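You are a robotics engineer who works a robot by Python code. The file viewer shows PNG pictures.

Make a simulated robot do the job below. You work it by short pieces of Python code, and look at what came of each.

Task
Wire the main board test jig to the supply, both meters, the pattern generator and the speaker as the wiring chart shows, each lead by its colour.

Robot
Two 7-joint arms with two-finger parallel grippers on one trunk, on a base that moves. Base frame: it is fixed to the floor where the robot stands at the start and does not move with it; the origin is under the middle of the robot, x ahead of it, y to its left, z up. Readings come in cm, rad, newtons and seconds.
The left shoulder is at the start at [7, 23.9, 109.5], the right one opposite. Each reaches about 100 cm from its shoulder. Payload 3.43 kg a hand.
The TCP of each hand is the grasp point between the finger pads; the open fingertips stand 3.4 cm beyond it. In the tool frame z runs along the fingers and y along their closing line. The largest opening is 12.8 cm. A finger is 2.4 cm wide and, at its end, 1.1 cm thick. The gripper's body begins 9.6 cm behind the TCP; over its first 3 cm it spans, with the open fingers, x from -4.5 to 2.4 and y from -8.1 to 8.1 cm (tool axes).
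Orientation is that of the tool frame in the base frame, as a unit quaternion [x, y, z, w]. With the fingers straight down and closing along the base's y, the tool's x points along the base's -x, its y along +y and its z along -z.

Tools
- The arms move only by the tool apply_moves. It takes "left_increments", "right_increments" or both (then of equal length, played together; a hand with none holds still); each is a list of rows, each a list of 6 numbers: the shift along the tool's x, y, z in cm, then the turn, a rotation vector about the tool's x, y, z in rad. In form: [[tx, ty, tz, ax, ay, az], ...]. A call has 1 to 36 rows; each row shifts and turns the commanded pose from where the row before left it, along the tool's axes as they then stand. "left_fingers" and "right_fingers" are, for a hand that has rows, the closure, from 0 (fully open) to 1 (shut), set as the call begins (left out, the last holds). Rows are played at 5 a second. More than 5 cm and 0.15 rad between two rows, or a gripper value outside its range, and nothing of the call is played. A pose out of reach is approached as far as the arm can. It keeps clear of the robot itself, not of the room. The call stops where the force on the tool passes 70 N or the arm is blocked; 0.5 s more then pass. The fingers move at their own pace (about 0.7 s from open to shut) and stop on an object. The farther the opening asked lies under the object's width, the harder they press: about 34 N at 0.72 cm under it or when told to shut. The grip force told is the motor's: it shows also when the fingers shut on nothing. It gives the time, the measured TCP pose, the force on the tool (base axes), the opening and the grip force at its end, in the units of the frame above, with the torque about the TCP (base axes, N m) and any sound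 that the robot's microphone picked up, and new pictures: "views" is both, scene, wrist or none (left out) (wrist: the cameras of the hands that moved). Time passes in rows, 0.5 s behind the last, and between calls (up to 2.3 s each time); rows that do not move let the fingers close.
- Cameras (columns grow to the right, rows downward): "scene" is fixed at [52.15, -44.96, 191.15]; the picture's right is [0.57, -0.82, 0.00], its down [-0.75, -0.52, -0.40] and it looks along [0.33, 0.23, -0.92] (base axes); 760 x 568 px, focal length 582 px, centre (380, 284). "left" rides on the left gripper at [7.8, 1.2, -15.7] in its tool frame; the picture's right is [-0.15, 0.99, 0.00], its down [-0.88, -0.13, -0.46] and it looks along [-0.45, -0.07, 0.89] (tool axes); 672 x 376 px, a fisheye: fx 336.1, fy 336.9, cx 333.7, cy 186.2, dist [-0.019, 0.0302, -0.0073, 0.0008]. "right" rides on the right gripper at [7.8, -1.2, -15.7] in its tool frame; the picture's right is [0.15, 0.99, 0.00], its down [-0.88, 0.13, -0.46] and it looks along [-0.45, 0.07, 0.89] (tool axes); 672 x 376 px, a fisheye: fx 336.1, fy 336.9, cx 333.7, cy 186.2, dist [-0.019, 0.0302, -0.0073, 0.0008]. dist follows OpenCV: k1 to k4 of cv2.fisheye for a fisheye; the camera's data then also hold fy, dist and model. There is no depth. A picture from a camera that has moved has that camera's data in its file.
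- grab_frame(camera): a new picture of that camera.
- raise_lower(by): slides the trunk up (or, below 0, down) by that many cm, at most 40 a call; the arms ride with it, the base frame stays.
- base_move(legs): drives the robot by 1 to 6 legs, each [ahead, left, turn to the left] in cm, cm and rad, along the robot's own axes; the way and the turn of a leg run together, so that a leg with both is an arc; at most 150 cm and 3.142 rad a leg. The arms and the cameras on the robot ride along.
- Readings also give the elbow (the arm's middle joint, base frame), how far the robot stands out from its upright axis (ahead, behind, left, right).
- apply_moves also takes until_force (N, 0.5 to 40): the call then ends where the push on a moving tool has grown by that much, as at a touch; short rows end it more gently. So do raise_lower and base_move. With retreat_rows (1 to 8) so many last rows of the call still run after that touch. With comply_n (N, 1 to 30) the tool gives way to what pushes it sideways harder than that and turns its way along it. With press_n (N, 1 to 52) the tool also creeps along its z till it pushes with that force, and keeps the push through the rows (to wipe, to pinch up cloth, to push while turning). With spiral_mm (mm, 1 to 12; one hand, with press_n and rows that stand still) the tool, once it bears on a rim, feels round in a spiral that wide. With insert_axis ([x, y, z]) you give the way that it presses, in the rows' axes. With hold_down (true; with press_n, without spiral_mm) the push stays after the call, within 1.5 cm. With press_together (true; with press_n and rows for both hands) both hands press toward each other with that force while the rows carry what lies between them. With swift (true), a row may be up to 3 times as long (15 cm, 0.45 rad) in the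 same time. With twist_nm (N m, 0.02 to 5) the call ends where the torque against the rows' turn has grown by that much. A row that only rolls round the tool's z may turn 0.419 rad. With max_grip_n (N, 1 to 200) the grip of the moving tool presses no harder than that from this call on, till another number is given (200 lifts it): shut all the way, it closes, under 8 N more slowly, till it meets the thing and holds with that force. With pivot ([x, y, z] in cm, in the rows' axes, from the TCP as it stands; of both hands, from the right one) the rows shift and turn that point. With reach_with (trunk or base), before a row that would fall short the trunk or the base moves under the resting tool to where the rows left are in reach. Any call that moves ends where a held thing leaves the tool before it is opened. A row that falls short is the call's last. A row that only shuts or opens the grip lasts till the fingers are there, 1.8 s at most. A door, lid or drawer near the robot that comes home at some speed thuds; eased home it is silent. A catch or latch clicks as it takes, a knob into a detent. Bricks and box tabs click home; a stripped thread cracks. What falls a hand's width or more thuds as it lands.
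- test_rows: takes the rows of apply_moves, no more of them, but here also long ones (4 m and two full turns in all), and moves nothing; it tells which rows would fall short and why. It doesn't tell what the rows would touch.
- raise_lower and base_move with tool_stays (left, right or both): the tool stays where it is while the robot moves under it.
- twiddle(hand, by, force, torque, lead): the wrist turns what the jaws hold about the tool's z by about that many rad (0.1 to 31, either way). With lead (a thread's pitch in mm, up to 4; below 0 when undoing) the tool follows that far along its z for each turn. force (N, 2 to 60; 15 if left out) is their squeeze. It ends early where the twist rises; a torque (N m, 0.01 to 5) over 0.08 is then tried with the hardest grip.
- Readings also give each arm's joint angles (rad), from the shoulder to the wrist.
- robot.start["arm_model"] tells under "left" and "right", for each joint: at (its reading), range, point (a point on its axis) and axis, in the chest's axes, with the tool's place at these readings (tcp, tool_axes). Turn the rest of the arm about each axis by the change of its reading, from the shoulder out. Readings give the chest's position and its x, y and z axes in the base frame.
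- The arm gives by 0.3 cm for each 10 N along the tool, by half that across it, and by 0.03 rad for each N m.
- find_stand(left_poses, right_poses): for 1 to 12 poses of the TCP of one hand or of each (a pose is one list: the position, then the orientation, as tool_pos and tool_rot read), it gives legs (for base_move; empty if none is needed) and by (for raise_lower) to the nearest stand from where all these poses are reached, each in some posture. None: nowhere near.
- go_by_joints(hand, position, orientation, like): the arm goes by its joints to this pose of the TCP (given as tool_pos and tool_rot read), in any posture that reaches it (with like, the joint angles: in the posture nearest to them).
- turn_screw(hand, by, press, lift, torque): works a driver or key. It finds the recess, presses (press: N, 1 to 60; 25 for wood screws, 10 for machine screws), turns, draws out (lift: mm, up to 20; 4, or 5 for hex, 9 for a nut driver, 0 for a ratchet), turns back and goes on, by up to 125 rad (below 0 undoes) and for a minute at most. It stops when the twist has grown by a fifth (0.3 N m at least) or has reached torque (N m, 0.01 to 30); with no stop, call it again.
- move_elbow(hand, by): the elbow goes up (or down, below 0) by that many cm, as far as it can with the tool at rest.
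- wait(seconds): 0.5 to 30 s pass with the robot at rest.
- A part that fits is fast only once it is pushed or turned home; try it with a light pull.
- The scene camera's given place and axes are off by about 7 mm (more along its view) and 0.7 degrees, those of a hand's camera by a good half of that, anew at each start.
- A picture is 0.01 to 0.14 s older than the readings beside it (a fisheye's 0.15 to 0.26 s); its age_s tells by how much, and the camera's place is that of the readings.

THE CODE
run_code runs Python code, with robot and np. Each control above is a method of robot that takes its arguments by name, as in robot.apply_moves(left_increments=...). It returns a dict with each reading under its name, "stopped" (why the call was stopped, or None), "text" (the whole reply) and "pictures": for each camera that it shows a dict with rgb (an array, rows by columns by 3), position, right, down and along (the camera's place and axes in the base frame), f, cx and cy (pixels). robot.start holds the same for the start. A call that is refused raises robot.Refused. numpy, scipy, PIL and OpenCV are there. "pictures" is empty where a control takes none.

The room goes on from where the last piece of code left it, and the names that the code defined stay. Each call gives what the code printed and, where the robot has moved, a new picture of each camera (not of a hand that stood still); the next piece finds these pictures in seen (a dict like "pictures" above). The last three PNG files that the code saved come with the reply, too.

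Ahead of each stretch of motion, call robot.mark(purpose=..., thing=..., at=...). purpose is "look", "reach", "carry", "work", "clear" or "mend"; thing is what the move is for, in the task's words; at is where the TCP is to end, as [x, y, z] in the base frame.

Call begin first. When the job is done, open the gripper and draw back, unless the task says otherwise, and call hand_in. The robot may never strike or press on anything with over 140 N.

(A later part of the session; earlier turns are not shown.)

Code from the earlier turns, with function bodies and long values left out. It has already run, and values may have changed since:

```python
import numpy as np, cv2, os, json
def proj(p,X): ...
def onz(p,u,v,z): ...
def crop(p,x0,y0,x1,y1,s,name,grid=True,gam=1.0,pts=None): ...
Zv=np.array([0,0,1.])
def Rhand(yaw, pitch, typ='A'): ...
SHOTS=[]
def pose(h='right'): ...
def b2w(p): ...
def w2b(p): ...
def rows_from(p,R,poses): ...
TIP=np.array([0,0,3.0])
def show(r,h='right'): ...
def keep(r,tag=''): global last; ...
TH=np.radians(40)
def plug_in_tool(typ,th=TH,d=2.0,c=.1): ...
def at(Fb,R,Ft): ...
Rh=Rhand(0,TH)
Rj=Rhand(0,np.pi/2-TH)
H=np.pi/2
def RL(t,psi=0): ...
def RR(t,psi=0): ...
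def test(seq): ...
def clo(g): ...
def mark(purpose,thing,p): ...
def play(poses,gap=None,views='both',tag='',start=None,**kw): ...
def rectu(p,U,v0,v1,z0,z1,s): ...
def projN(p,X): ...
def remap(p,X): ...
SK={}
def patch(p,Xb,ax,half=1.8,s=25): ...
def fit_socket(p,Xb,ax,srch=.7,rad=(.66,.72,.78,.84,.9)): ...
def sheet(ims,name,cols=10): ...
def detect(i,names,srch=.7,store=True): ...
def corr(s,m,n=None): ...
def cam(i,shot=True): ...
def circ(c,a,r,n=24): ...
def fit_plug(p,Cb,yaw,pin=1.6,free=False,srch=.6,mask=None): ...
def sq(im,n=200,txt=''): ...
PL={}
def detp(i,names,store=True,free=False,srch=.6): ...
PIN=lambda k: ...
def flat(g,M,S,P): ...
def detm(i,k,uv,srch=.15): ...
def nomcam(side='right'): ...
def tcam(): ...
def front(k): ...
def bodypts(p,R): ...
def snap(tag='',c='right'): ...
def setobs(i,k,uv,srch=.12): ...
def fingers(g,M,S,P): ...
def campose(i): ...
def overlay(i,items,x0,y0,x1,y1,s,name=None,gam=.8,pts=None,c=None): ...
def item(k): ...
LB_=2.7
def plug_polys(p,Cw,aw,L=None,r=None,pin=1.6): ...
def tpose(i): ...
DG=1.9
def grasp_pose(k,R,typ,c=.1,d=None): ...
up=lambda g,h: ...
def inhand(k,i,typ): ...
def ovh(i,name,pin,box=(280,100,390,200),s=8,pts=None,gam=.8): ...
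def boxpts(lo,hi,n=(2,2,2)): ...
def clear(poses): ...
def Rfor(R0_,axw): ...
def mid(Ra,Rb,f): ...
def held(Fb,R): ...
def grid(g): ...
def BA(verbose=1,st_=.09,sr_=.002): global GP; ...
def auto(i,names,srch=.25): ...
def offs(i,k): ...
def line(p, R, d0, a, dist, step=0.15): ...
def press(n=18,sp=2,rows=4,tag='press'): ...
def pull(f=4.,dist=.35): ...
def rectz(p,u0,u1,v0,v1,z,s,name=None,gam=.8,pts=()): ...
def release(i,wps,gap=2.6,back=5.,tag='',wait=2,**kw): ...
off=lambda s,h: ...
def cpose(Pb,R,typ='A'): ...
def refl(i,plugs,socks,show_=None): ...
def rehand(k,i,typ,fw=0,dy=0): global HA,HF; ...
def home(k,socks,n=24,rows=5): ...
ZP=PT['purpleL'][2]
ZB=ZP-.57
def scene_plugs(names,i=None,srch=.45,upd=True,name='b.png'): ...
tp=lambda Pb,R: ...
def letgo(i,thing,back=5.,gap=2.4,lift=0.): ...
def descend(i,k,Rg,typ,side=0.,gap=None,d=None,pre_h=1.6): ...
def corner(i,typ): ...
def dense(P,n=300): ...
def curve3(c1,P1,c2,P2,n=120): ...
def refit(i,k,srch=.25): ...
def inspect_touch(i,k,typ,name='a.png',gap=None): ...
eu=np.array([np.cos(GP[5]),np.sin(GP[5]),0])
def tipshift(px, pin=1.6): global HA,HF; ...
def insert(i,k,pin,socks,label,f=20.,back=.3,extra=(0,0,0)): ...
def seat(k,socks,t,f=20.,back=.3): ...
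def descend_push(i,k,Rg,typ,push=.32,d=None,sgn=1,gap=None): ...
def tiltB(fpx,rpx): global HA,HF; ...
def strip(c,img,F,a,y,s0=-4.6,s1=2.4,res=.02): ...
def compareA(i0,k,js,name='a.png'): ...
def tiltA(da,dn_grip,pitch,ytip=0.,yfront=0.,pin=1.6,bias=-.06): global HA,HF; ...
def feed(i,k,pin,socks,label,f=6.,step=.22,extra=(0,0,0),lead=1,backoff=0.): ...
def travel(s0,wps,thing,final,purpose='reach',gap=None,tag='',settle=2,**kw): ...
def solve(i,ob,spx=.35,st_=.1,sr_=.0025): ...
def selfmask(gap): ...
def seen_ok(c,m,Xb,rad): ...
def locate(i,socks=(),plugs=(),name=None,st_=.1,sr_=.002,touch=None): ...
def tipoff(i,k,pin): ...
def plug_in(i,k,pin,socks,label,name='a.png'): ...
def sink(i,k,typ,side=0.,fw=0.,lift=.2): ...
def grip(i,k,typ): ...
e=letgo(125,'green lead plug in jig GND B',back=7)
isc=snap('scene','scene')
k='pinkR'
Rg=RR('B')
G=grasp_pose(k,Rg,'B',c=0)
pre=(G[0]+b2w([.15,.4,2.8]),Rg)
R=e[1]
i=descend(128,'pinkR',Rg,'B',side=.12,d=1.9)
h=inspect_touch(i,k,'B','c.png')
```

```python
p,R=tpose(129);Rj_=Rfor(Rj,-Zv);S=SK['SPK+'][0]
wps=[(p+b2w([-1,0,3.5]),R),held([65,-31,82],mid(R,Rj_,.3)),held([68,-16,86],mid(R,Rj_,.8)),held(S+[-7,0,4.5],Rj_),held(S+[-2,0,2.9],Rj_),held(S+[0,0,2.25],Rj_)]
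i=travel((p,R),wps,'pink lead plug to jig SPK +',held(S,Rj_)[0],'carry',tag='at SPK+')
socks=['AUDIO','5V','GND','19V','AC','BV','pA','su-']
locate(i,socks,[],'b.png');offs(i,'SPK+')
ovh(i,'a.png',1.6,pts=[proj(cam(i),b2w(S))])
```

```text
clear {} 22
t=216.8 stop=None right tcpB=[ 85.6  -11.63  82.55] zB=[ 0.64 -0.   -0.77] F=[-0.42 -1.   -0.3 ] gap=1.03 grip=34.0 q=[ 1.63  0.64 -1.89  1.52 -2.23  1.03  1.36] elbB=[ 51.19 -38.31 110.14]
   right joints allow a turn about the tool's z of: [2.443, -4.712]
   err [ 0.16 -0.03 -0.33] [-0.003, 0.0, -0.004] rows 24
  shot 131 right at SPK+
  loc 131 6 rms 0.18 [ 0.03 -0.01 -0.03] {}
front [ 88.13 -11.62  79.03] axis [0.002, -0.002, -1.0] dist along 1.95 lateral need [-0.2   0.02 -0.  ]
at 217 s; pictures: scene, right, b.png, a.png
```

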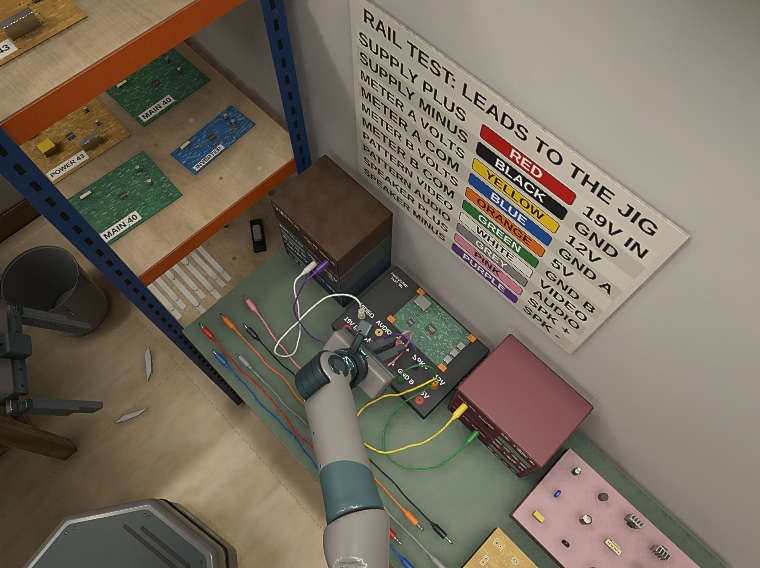

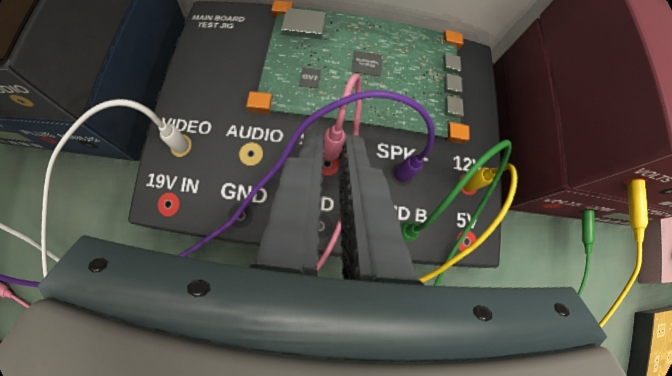

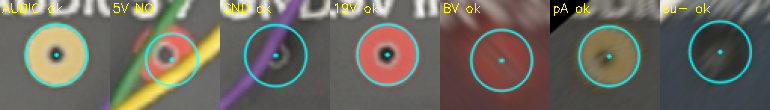

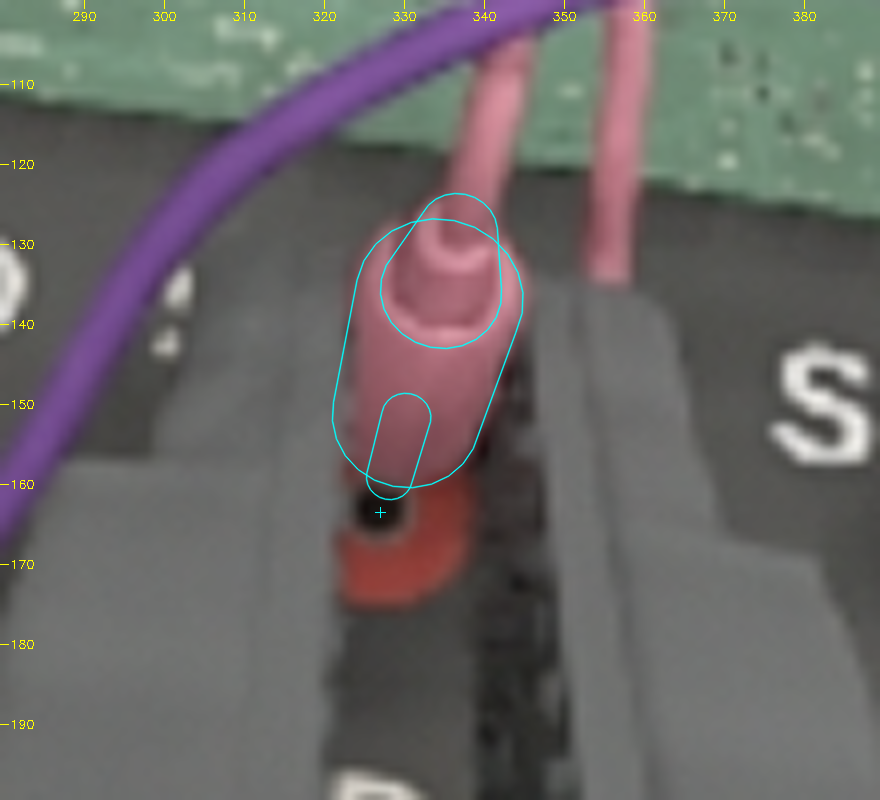

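```python
socks=['AUDIO','19V','BV','pA','su-']
j=plug_in(131,'SPK+',1.6,socks,'push pink lead plug into jig SPK +')
```

```text
tip gap 0.35 side [-0.2   0.02  0.  ]
t=217.7 stop=None right tcpB=[ 85.6  -11.61  82.51] zB=[ 0.64 -0.   -0.77] F=[-1.43  0.03 -0.1 ] gap=1.03 grip=34.1 q=[ 1.63  0.64 -1.89  1.53 -2.23  1.03  1.36] elbB=[ 51.18 -38.16 110.3 ]
   right joints allow a turn about the tool's z of: [2.443, -4.712]
   err [ 0.11 -0.03 -0.07] [-0.001, 0.002, -0.001] rows 2
  shot 132 right aim SPK+
  loc 132 4 rms 0.13 [-0.09 -0.08 -0.03] {}
tip gap 0.32 side [-0.03  0.08  0.  ]
tip gap 0.32 side [-0.03  0.05  0.  ]
t=220.4 stop=stopped in row 10 (right hand): the force on the tool changed by as much as was asked; the commanded pose now lies on the row's line, as far along as the tool got right tcpB=[ 85.41 -11.55  81.05] zB=[ 0.65 -0.01 -0.76] F=[-0.19  2.61  0.4 ] gap=1.03 grip=34.1 q=[ 1.61  0.64 -1.91  1.52 -2.25  1.01  1.39] elbB=[ 51.2  -38.14 109.44]
   right joints allow a turn about the tool's z of: [2.269, -4.712] | stopped in row 10 (right hand): the force on the tool changed by as much as was asked; the commanded pose now lies on the row's line, as far along as the tool got
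   err [-0.03  0.04  0.48] [0.002, 0.0, -0.001] rows 10
  shot 133 right in SPK+
  loc 133 3 rms 0.1 [-0.1  -0.   -0.09] {}
front [ 87.88 -11.59  77.61] axis [0.001, -0.0, -1.0] dist along 0.53 lateral need [ 0.05 -0.01  0.  ]
t=223.6 stop=None right tcpB=[ 85.51 -11.62  80.57] zB=[ 0.65 -0.01 -0.76] F=[-0.21  0.57 -2.  ] gap=1.03 grip=33.8 q=[ 1.59  0.64 -1.9   1.52 -2.27  1.02  1.39] elbB=[ 51.37 -37.83 108.85]
   right joints allow a turn about the tool's z of: [2.269, -4.712] | a touch in row 10; it went on from row 14 | heard: snap
  shot 134 right home SPK+
  loc 134 3 rms 0.07 [ 0.02  0.05 -0.03] {}
front [ 87.9  -11.59  77.09] axis [0.005, -0.005, -1.0] dist along 0.01 lateral need [ 0.03 -0.01  0.  ]
SEATED
at 224 s; pictures: scene, right, a.png
```

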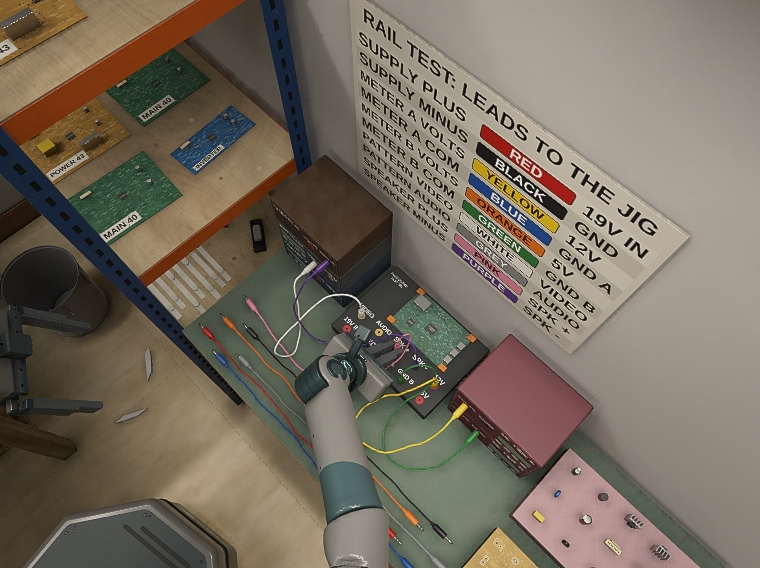

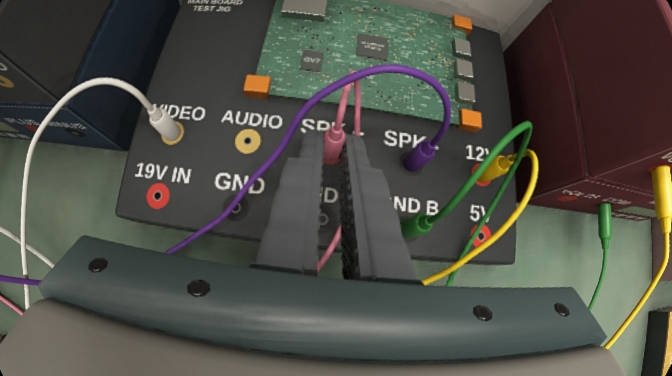

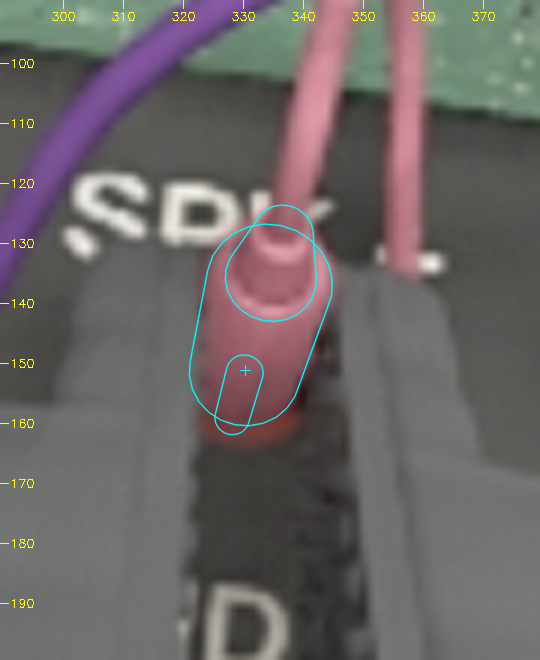

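```python
isc=snap('scene','scene')
PL['pinkL']=[w2b(onz(cam(isc),251.5,304.5,ZP)),H-.25];scene_plugs(['pinkL','blackL','orangeL','redL','blueL'],name='c.png')
rectz(cam(isc),58,90,-12,24,ZP,28,'a.png')
```

```text
shot 135 scene scene
pinkL [73.56 17.85 74.7 ] 1.462 moved [-0.09  0.01] 19.4
blackL [69.56 12.9  74.7 ] 1.575 moved [-0.03  0.02] 20.0
orangeL [67.56 18.05 74.7 ] 1.571 moved [-0.   -0.05] 21.1
redL [63.01 19.45 74.7 ] 1.573 moved [0.01 0.  ] 21.2
blueL [61.37 12.96 74.69] 1.583 moved [-0.02  0.02] 17.9
at 224 s; pictures: c.png, a.png
```

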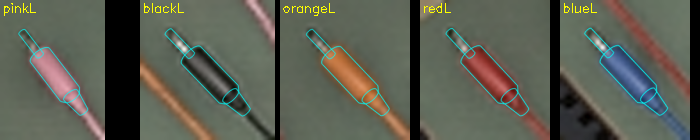

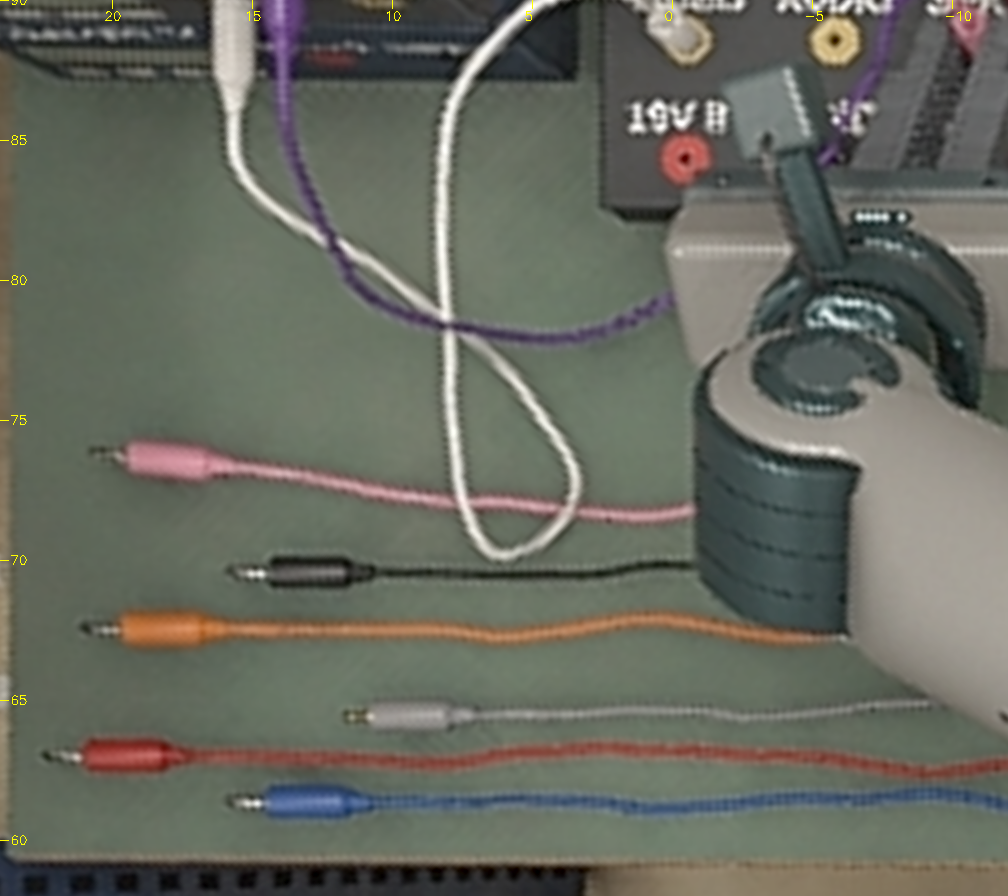

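```python
e=letgo(134,'pink lead plug in jig SPK +',back=7)
k='pinkL';Rg=Rhand(PL[k][1],TH,'A');G=grasp_pose(k,Rg,'A',c=0);pre=(G[0]+b2w([-.3,-.3,2.8]),Rg);R=e[1]
i=travel(e,[tp([75,-9,88],mid(R,Rg,.2)),tp([68,7,86.5],mid(R,Rg,.85)),tp([70.5,15,81],Rg),pre],'pink lead, left plug',G[0],tag='pre pinkL',gap=2.0)
locate(i,['pA','su+','su-'],['orangeL','redL','blueL'],'b.png');refit(i,k)
overlay(i,[item(k)],240,80,440,240,4,'a.png')
```

```text
t=225.4 stop=None right tcpB=[ 80.83 -12.03  86.11] zB=[ 0.65 -0.01 -0.76] F=[ 0.13 -0.69 -0.9 ] gap=2.45 grip=0.1 q=[ 1.7   0.71 -1.89  1.73 -2.24  1.14  1.44] elbB=[ 49.51 -40.96 112.57]
   right joints allow a turn about the tool's z of: [2.269, -4.712]
   err [-0.04 -0.52  0.15] [-0.002, 0.003, -0.0] rows 5
clear {} 16
t=229.2 stop=None right tcpB=[72.48 15.2  80.2 ] zB=[ 0.18  0.74 -0.64] F=[-0.57  0.3  -0.5 ] gap=2.06 grip=0.1 q=[ 1.54  0.46 -1.89  1.48 -1.32  0.38 -0.31] elbB=[ 53.08 -30.86 106.6 ]
   right joints allow a turn about the tool's z of: [5.236, -2.618]
   err [-0.28 -0.03  0.16] [-0.0, 0.007, 0.001] rows 18
  shot 136 right pre pinkL
  loc 136 3 rms 0.19 [-0.02  0.18 -0.1 ] {}
pinkL [73.62 17.88 74.7 ] 1.463 [-0.03  0.04] 19.4
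at 229 s; pictures: scene, right, b.png, a.png
```

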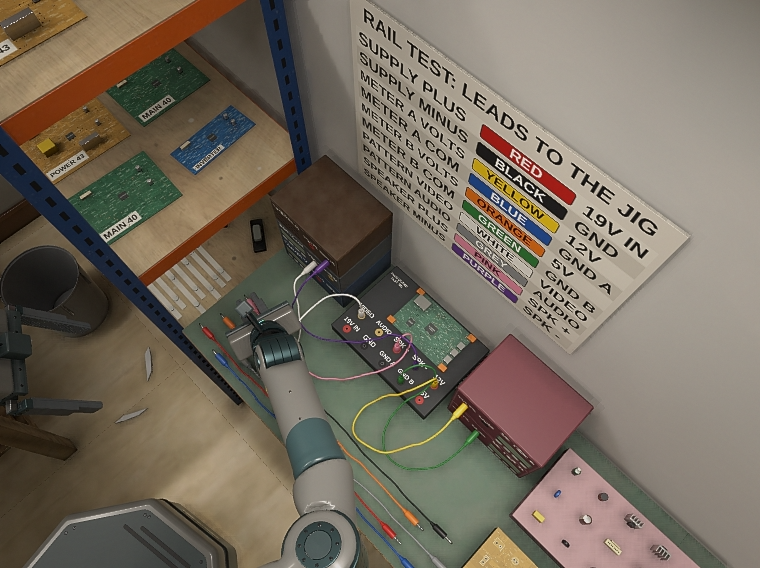

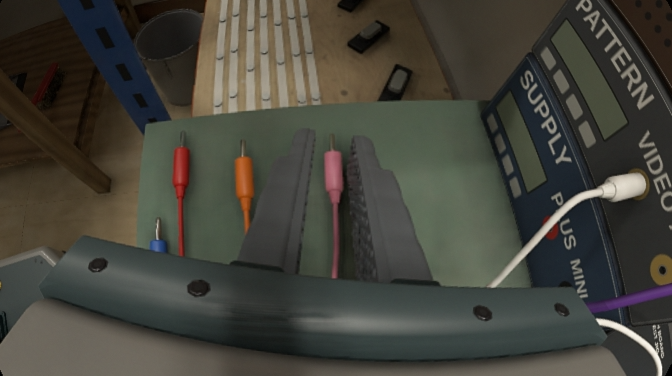

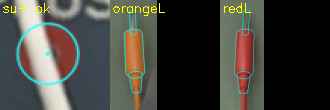

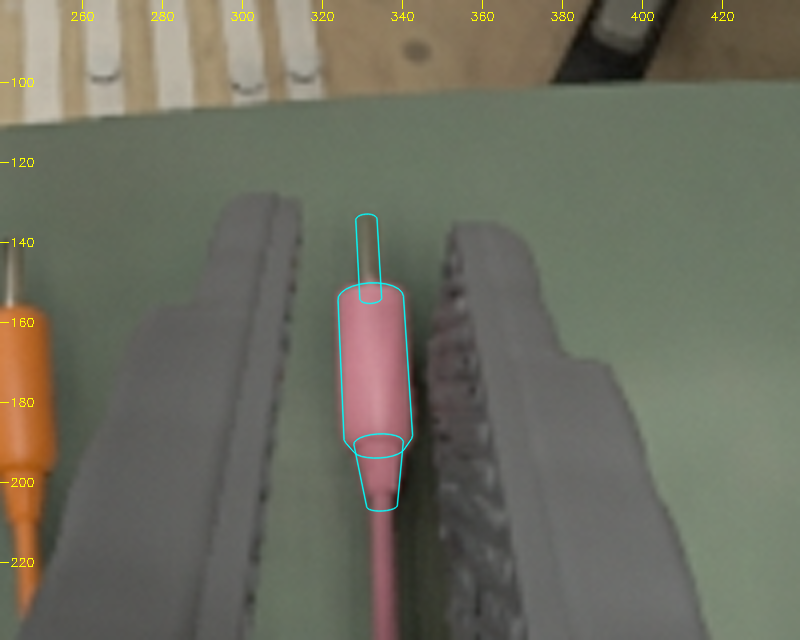

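```python
def scene_plugs(names,i=None,srch=.45,upd=True,name='b.png'):
    i=i or max(j for j,s in enumerate(SHOTS) if s['cam']=='scene');ims=[]
    for k in names:
        C,y,z,q,im=fit_plug(cam(i),*PL[k],pin=PIN(k),srch=srch);ims.append(sq(im,140,k));print(k,C,round(y,3),'moved',z[:2],round(q,1))
        if upd and (np.hypot(*z[:2])>.15 or abs(z[2])>.04):PL[k]=[C,y]
    sheet(ims,name)
Rg=Rhand(PL[k][1],TH,'A')
i=descend(136,k,Rg,'A',d=1.88)
locate(i,['pA','su-'],['orangeL','redL','blueL','blackL']);refit(i,k);h=inspect_touch(i,k,'A','c.png')
if h<.1:
    locate(i,['pA','su-'],['orangeL','redL','blueL','blackL'],touch='A');refit(i,k);j=grip(i,k,'A');compareA(i,k,[j])
```

```text
t=232.5 stop=stopped in row 10 (right hand): the force on the tool changed by as much as was asked; the commanded pose now lies on the row's line, as far along as the tool got right tcpB=[73.55 15.43 77.06] zB=[ 0.08  0.76 -0.64] F=[-1.01  1.03  1.3 ] gap=2.05 grip=0.2 q=[ 1.37  0.43 -1.67  1.29 -1.13  0.58 -0.75] elbB=[ 52.64 -29.79 100.48]
   right joints allow a turn about the tool's z of: [4.887, -2.269] | stopped in row 10 (right hand): the force on the tool changed by as much as was asked; the commanded pose now lies on the row's line, as far along as the tool got
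   err [ 0.19 -0.1   0.22] [0.001, 0.004, 0.004] rows 10
  shot 137 right touch pinkL
  loc 137 2 rms 0.15 [-0.05 -0.07 -0.04] {}
pinkL [73.6  17.88 74.7 ] 1.461 [-0.01 -0.01] 18.7
corner [73.69 17.26 74.04] above mat -0.09
d 1.95 side -0.16
  loc 137 2 rms 0.14 [-0.04 -0.07 -0.06] {}
pinkL [73.61 17.88 74.7 ] 1.46 [0.01 0.  ] 18.7
t=233.4 stop=None right tcpB=[73.58 15.4  77.06] zB=[ 0.08  0.76 -0.64] F=[-0.04  0.2   1.2 ] gap=1.06 grip=33.9 q=[ 1.37  0.43 -1.67  1.29 -1.13  0.58 -0.75] elbB=[ 52.64 -29.79 100.48]
   right joints allow a turn about the tool's z of: [4.887, -2.269]
   err [ 0.07 -0.02 -0.1 ] [-0.003, 0.003, -0.0] rows 3
  shot 138 right grip pinkL
HF [0.55 0.   4.49] [ 0.64 -0.    0.77]
at 233 s; pictures: scene, right, c.png, a.png
```

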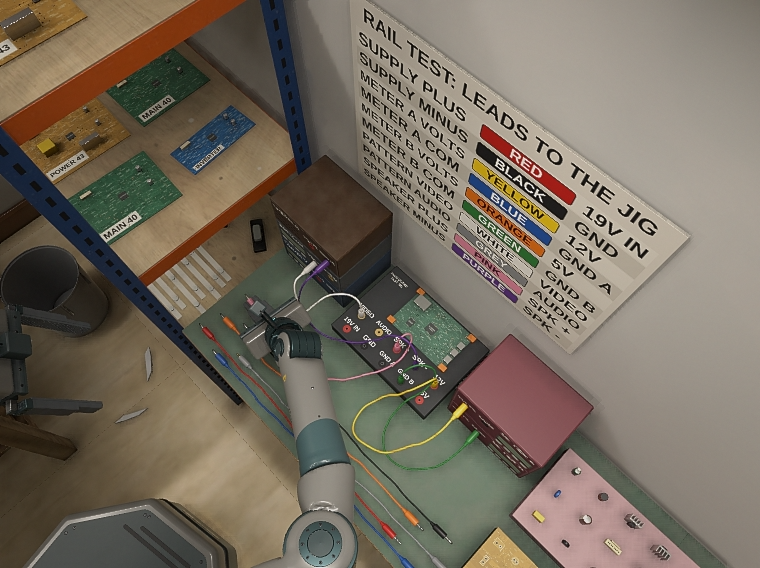

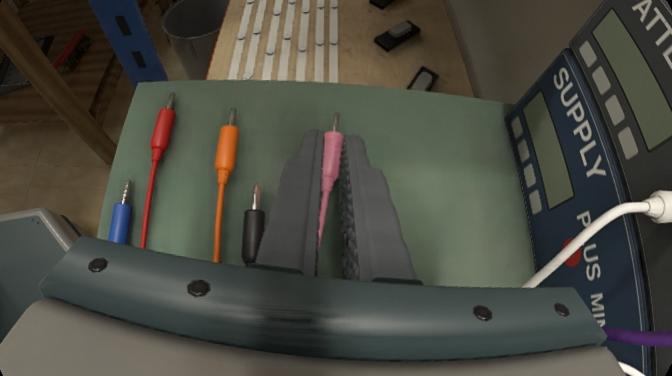

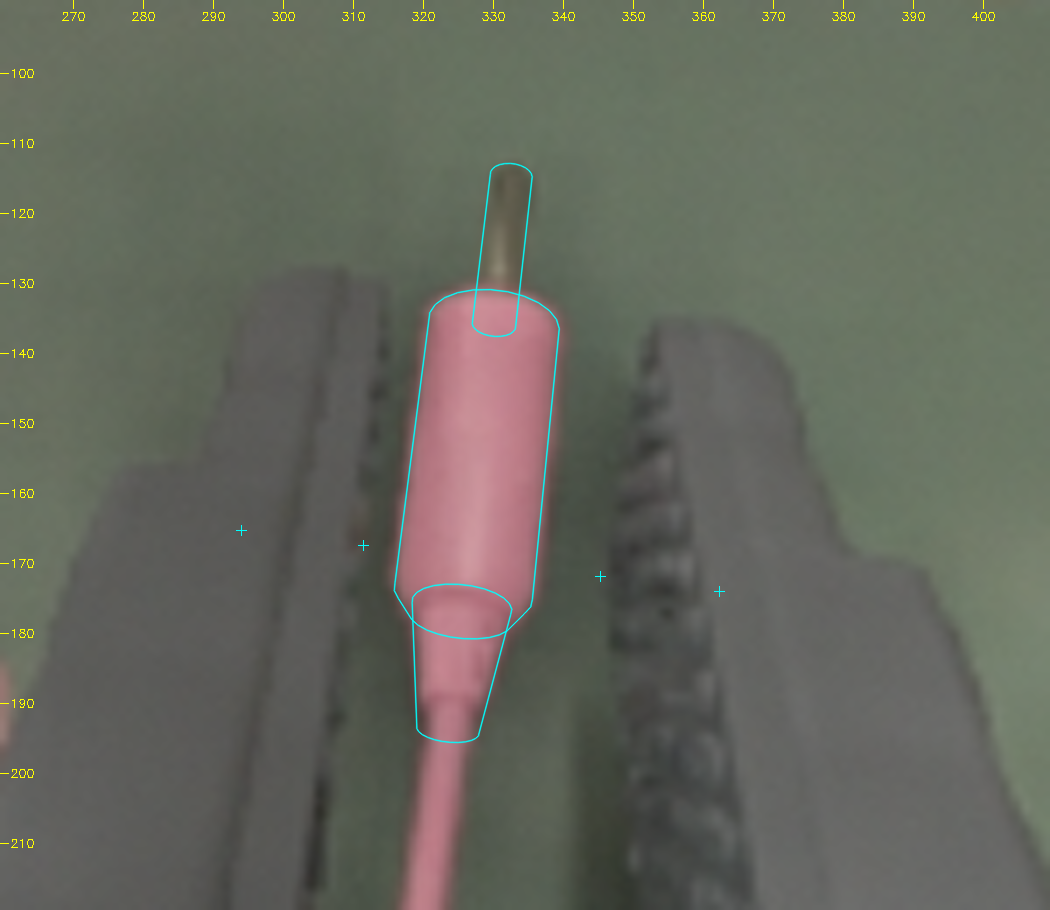

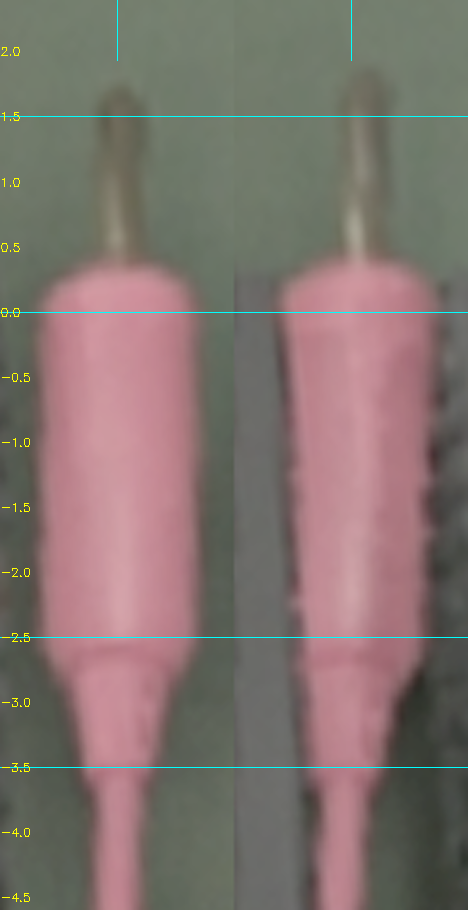

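```python
import inspect
from PIL import Image
s=snap('sc','scene')
im=robot.grab_frame(camera='scene')
rgb=im['pictures']['scene']['rgb'] if 'pictures' in im else im['rgb']
Image.fromarray(rgb).resize((1520,1136),Image.LANCZOS).save('a.png')
print(s)
```

```text
shot 139 scene sc
139
at 233 s; pictures: a.png
```

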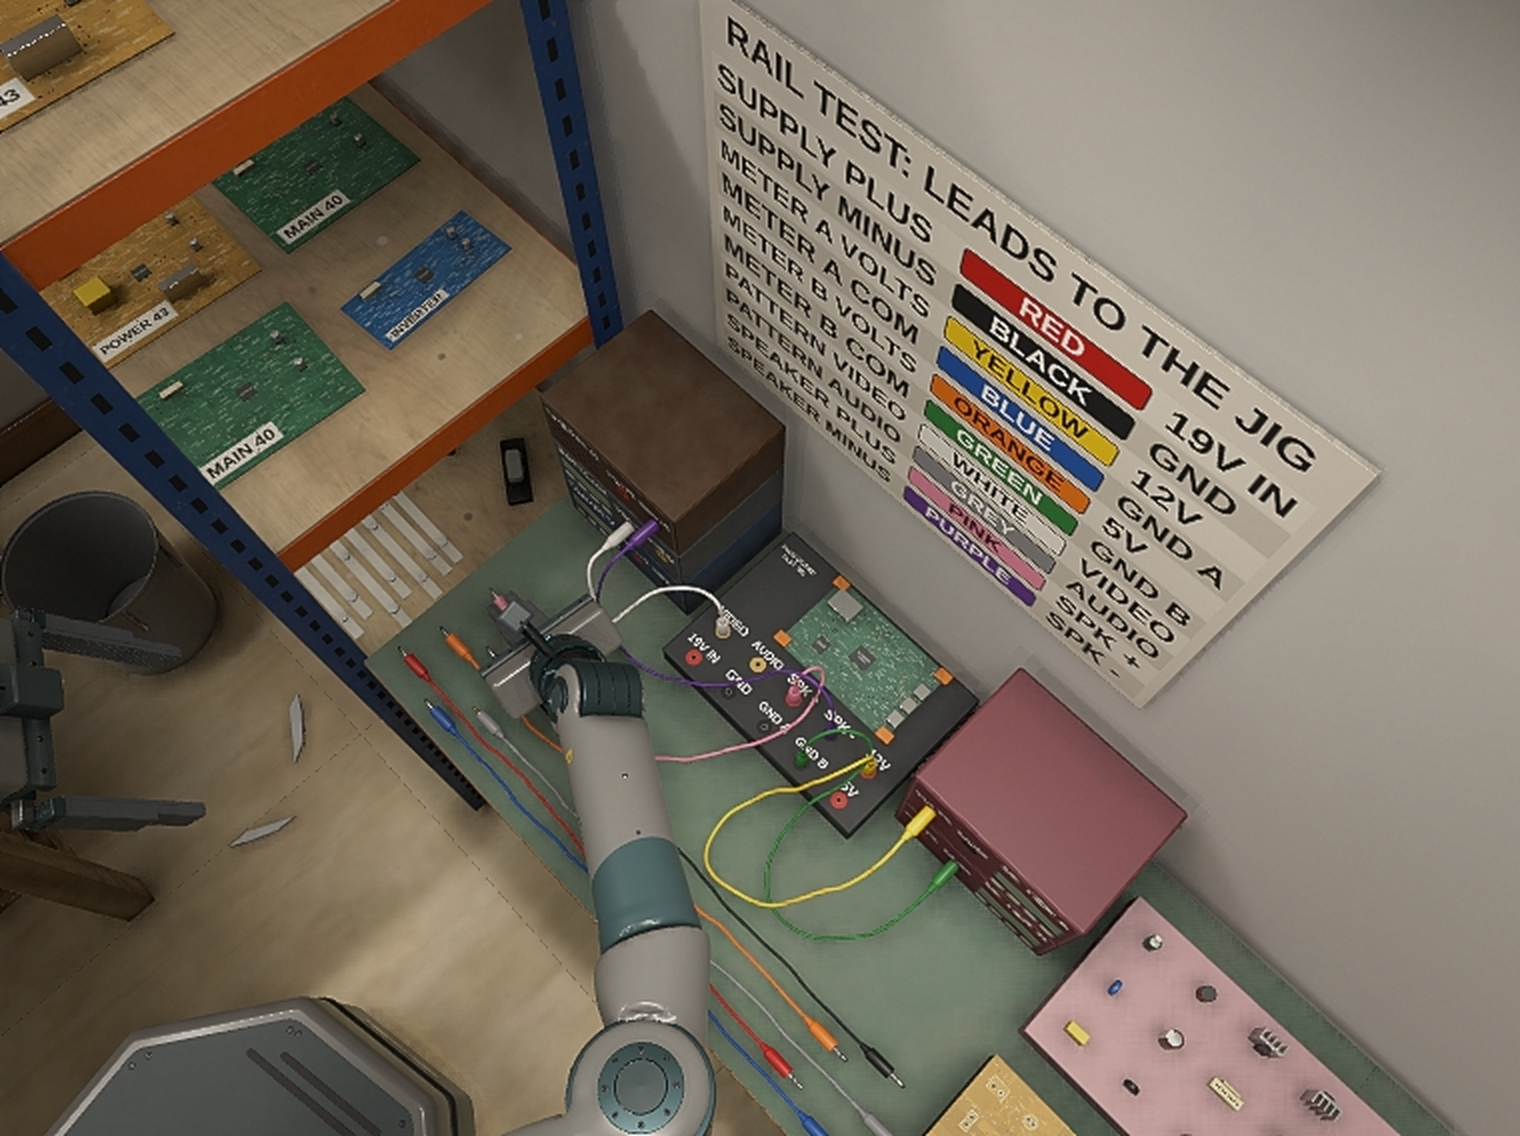

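```python
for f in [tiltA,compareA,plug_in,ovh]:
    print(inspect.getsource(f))
print(np.round(w2b(Rh[:,2]),3),TH,LB_,DG,TIP)
l=snap('l','left')
print(type(SHOTS[l]),SHOTS[l].keys())
Image.fromarray(SHOTS[l]['rgb']).resize((1344,752),Image.LANCZOS).save('a.png')
Image.fromarray(SHOTS[138]['rgb']).resize((1344,752),Image.LANCZOS).save('b.png')
```

```text
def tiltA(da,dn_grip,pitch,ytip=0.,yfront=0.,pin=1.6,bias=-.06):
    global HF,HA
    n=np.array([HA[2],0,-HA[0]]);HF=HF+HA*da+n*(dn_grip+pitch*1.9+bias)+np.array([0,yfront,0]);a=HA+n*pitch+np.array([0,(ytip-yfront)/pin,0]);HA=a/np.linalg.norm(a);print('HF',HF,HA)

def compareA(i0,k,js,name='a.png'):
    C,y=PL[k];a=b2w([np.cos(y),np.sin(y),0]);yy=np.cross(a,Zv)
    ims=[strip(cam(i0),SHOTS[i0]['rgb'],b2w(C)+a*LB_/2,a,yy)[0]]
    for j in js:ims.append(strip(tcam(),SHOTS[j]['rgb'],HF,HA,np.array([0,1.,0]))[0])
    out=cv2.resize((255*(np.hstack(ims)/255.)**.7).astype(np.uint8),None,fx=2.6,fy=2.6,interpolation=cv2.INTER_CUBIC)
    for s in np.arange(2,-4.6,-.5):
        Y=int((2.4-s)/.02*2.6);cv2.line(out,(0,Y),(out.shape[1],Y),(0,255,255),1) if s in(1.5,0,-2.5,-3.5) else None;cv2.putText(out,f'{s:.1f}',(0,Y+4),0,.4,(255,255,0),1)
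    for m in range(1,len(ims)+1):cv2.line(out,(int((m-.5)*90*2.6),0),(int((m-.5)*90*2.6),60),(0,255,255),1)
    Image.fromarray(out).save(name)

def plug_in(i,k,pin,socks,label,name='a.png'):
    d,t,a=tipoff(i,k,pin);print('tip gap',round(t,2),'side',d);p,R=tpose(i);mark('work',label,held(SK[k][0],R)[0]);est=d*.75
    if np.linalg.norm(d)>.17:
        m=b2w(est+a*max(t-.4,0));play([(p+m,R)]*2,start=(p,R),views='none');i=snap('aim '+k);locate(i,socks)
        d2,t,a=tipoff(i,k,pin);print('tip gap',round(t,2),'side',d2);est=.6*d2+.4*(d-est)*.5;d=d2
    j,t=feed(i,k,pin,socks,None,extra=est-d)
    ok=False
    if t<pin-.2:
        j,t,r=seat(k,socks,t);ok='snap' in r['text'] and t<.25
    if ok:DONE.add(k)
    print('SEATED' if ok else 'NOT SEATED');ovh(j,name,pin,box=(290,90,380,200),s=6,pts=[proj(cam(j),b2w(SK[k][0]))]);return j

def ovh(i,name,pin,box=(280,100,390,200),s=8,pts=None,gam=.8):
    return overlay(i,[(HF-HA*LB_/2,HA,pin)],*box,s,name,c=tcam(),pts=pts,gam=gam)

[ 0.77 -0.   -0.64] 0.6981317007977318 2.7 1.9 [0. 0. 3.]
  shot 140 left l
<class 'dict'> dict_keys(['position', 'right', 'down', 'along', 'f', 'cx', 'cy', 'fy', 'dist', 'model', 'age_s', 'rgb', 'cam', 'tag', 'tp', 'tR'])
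at 233 s; pictures: a.png, b.png
```

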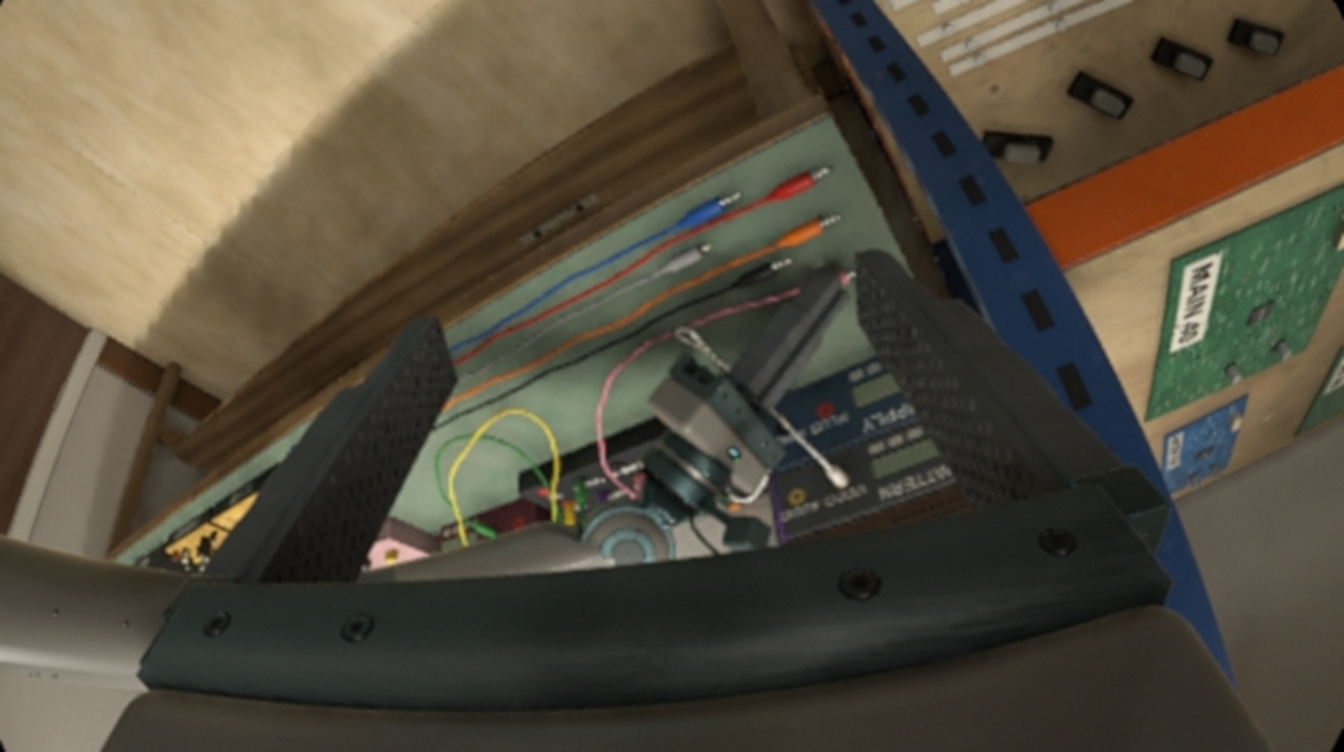

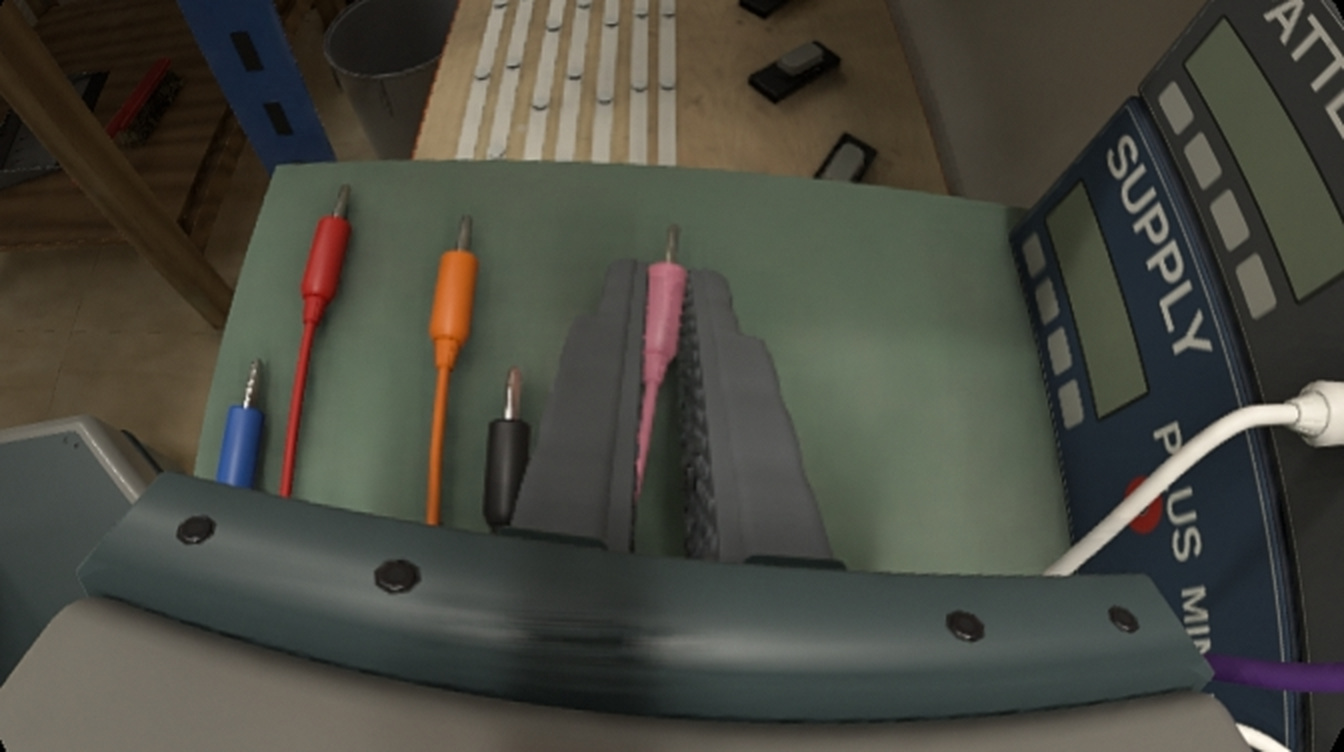

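```python
tiltA(-0.02,0.04,0.055,0.10,0.06)
ovh(138,'b.png',1.6)
p,R=tpose(137);Rh_=Rfor(Rh,b2w(eu));S=SK['sp+'][0]
wps=[(p+Zv*2.5+b2w([-.6,0,0]),R),held([68.,16.,81.],mid(R,Rh_,.3)),held([71.5,12.5,90.],mid(R,Rh_,.8)),held(S-eu*5.5+[0,0,.3],Rh_),held(S-eu*2.3,Rh_)]
i=travel((p,R),wps,"pink lead's plug to speaker PLUS",wps[-1][0],'carry',tag='pre sp+')
socks=['sp+','sp-','pA','su+','su-','pV']
locate(i,socks,name='c.png');offs(i,'sp+');ovh(i,'a.png',1.6,box=(270,70,400,200),s=6,pts=[proj(cam(i),b2w(S))])
```

```text
HF [0.6  0.06 4.42] [0.68 0.02 0.73]
clear {} 16
t=237.5 stop=None right tcpB=[81.11 11.11 95.46] zB=[ 0.73  0.01 -0.68] F=[0.06 0.22 0.7 ] gap=1.05 grip=34.2 q=[ 1.67  0.26 -1.66  1.46 -2.29  1.39  1.47] elbB=[ 54.11 -21.97 113.16]
   right joints allow a turn about the tool's z of: [1.92, -4.712]
   err [-0.09  0.2  -0.01] [-0.002, -0.004, 0.004] rows 18
  shot 141 right pre sp+
  loc 141 1 rms 0.03 [0.04 0.13 0.02] {}
front [84.67 11.04 92.96] axis [1.0, -0.005, 0.003] dist along 2.48 lateral need [-0.   -0.13 -0.07]
at 238 s; pictures: scene, right, b.png, c.png, a.png
```

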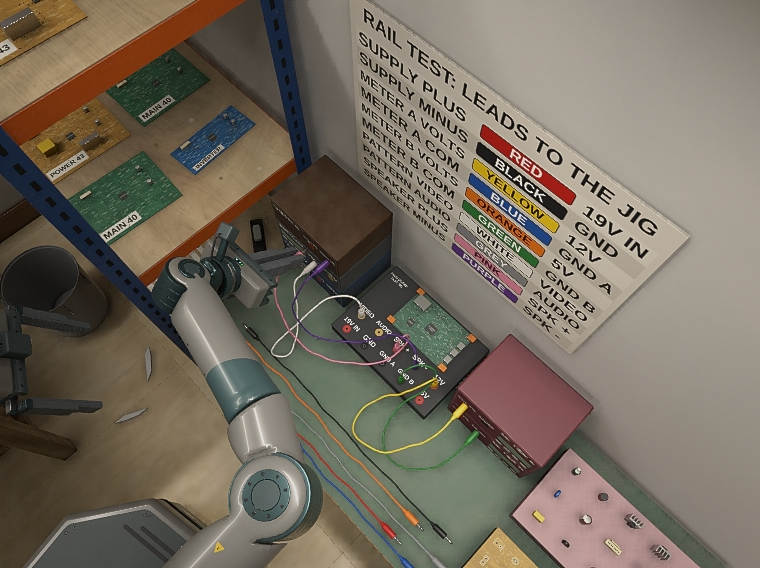

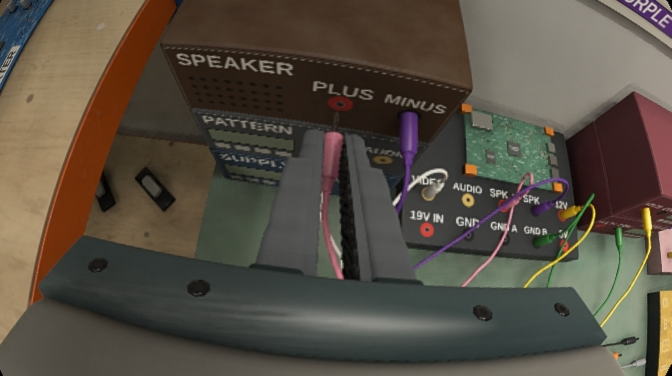

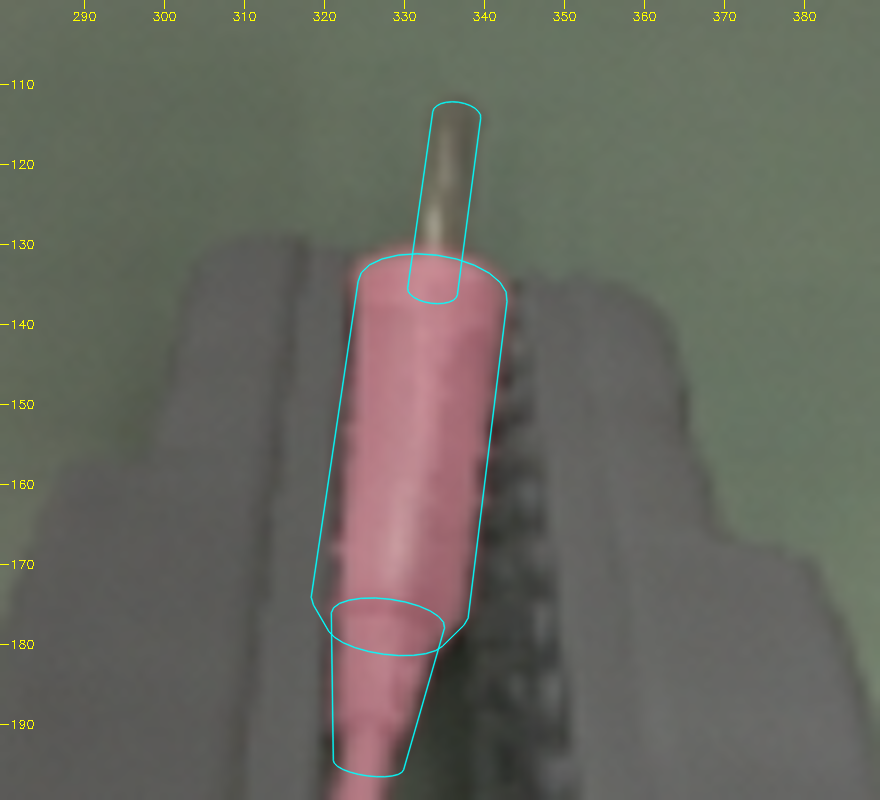

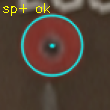

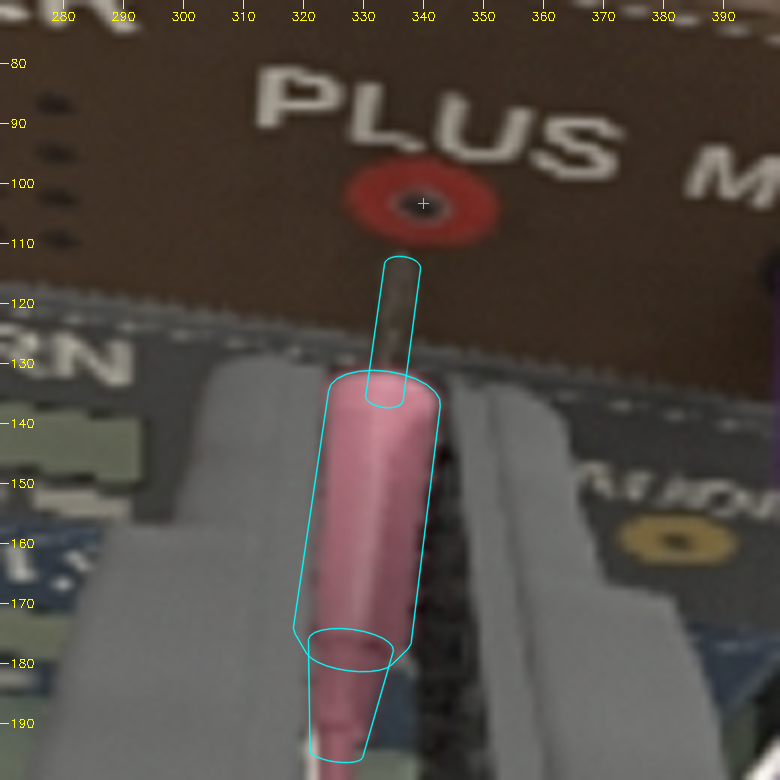

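```python
socks=['sp+','pA','19V','AUDIO','GND','GNDA','5V']
locate(i,socks,name='c.png');offs(i,'sp+')
j=plug_in(i,'sp+',1.6,socks,"pink plug into speaker PLUS")
```

```text
loc 141 5 rms 0.07 [ 0.02  0.12 -0.06] {}
front [84.63 11.05 93.02] axis [1.0, -0.007, 0.001] dist along 2.52 lateral need [-0.   -0.14 -0.13]
tip gap 0.92 side [-0.   -0.14 -0.13]
t=238.2 stop=None right tcpB=[81.76 11.02 95.52] zB=[ 0.73  0.01 -0.68] F=[ 1.06 -0.21  0.5 ] gap=1.05 grip=33.5 q=[ 1.67  0.25 -1.66  1.44 -2.29  1.38  1.46] elbB=[ 54.   -22.09 113.39]
   right joints allow a turn about the tool's z of: [1.92, -4.712]
   err [0.26 0.07 0.02] [0.001, 0.002, 0.001] rows 2
  shot 142 right aim sp+
  loc 142 4 rms 0.07 [ 0.01  0.11 -0.05] {}
tip gap 0.27 side [-0.   -0.06  0.05]
tip gap 0.27 side [-0.   -0.05  0.02]
t=240.6 stop=stopped in row 10 (right hand): the force on the tool changed by as much as was asked; the commanded pose now lies on the row's line, as far along as the tool got right tcpB=[83.01 10.85 95.57] zB=[ 0.73  0.01 -0.68] F=[0.16 0.74 0.2 ] gap=1.05 grip=33.5 q=[ 1.67  0.24 -1.65  1.39 -2.28  1.36  1.42] elbB=[ 54.25 -21.15 113.09]
   right joints allow a turn about the tool's z of: [2.094, -4.712] | stopped in row 10 (right hand): the force on the tool changed by as much as was asked; the commanded pose now lies on the row's line, as far along as the tool got
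   err [-0.6  -0.06  0.12] [-0.002, 0.002, -0.003] rows 10
  shot 143 right in sp+
  loc 143 5 rms 0.07 [ 0.13 -0.04 -0.07] {}
front [86.61 10.87 92.96] axis [1.0, -0.009, -0.003] dist along 0.54 lateral need [ 0.    0.03 -0.06]
t=243.3 stop=None right tcpB=[83.49 10.95 95.46] zB=[ 0.73  0.01 -0.68] F=[ 1.49 -0.33  0.  ] gap=1.05 grip=33.7 q=[ 1.66  0.24 -1.65  1.37 -2.29  1.35  1.41] elbB=[ 54.21 -21.5  112.74]
   right joints allow a turn about the tool's z of: [2.094, -4.712] | a touch in row 9; it went on from row 14 | heard: snap
  shot 144 right home sp+
  loc 144 4 rms 0.1 [ 0.06  0.02 -0.02] {}
front [87.11 10.91 92.89] axis [1.0, -0.01, 0.004] dist along 0.04 lateral need [-0.   -0.01  0.  ]
SEATED
at 243 s; pictures: scene, right, c.png, a.png
```

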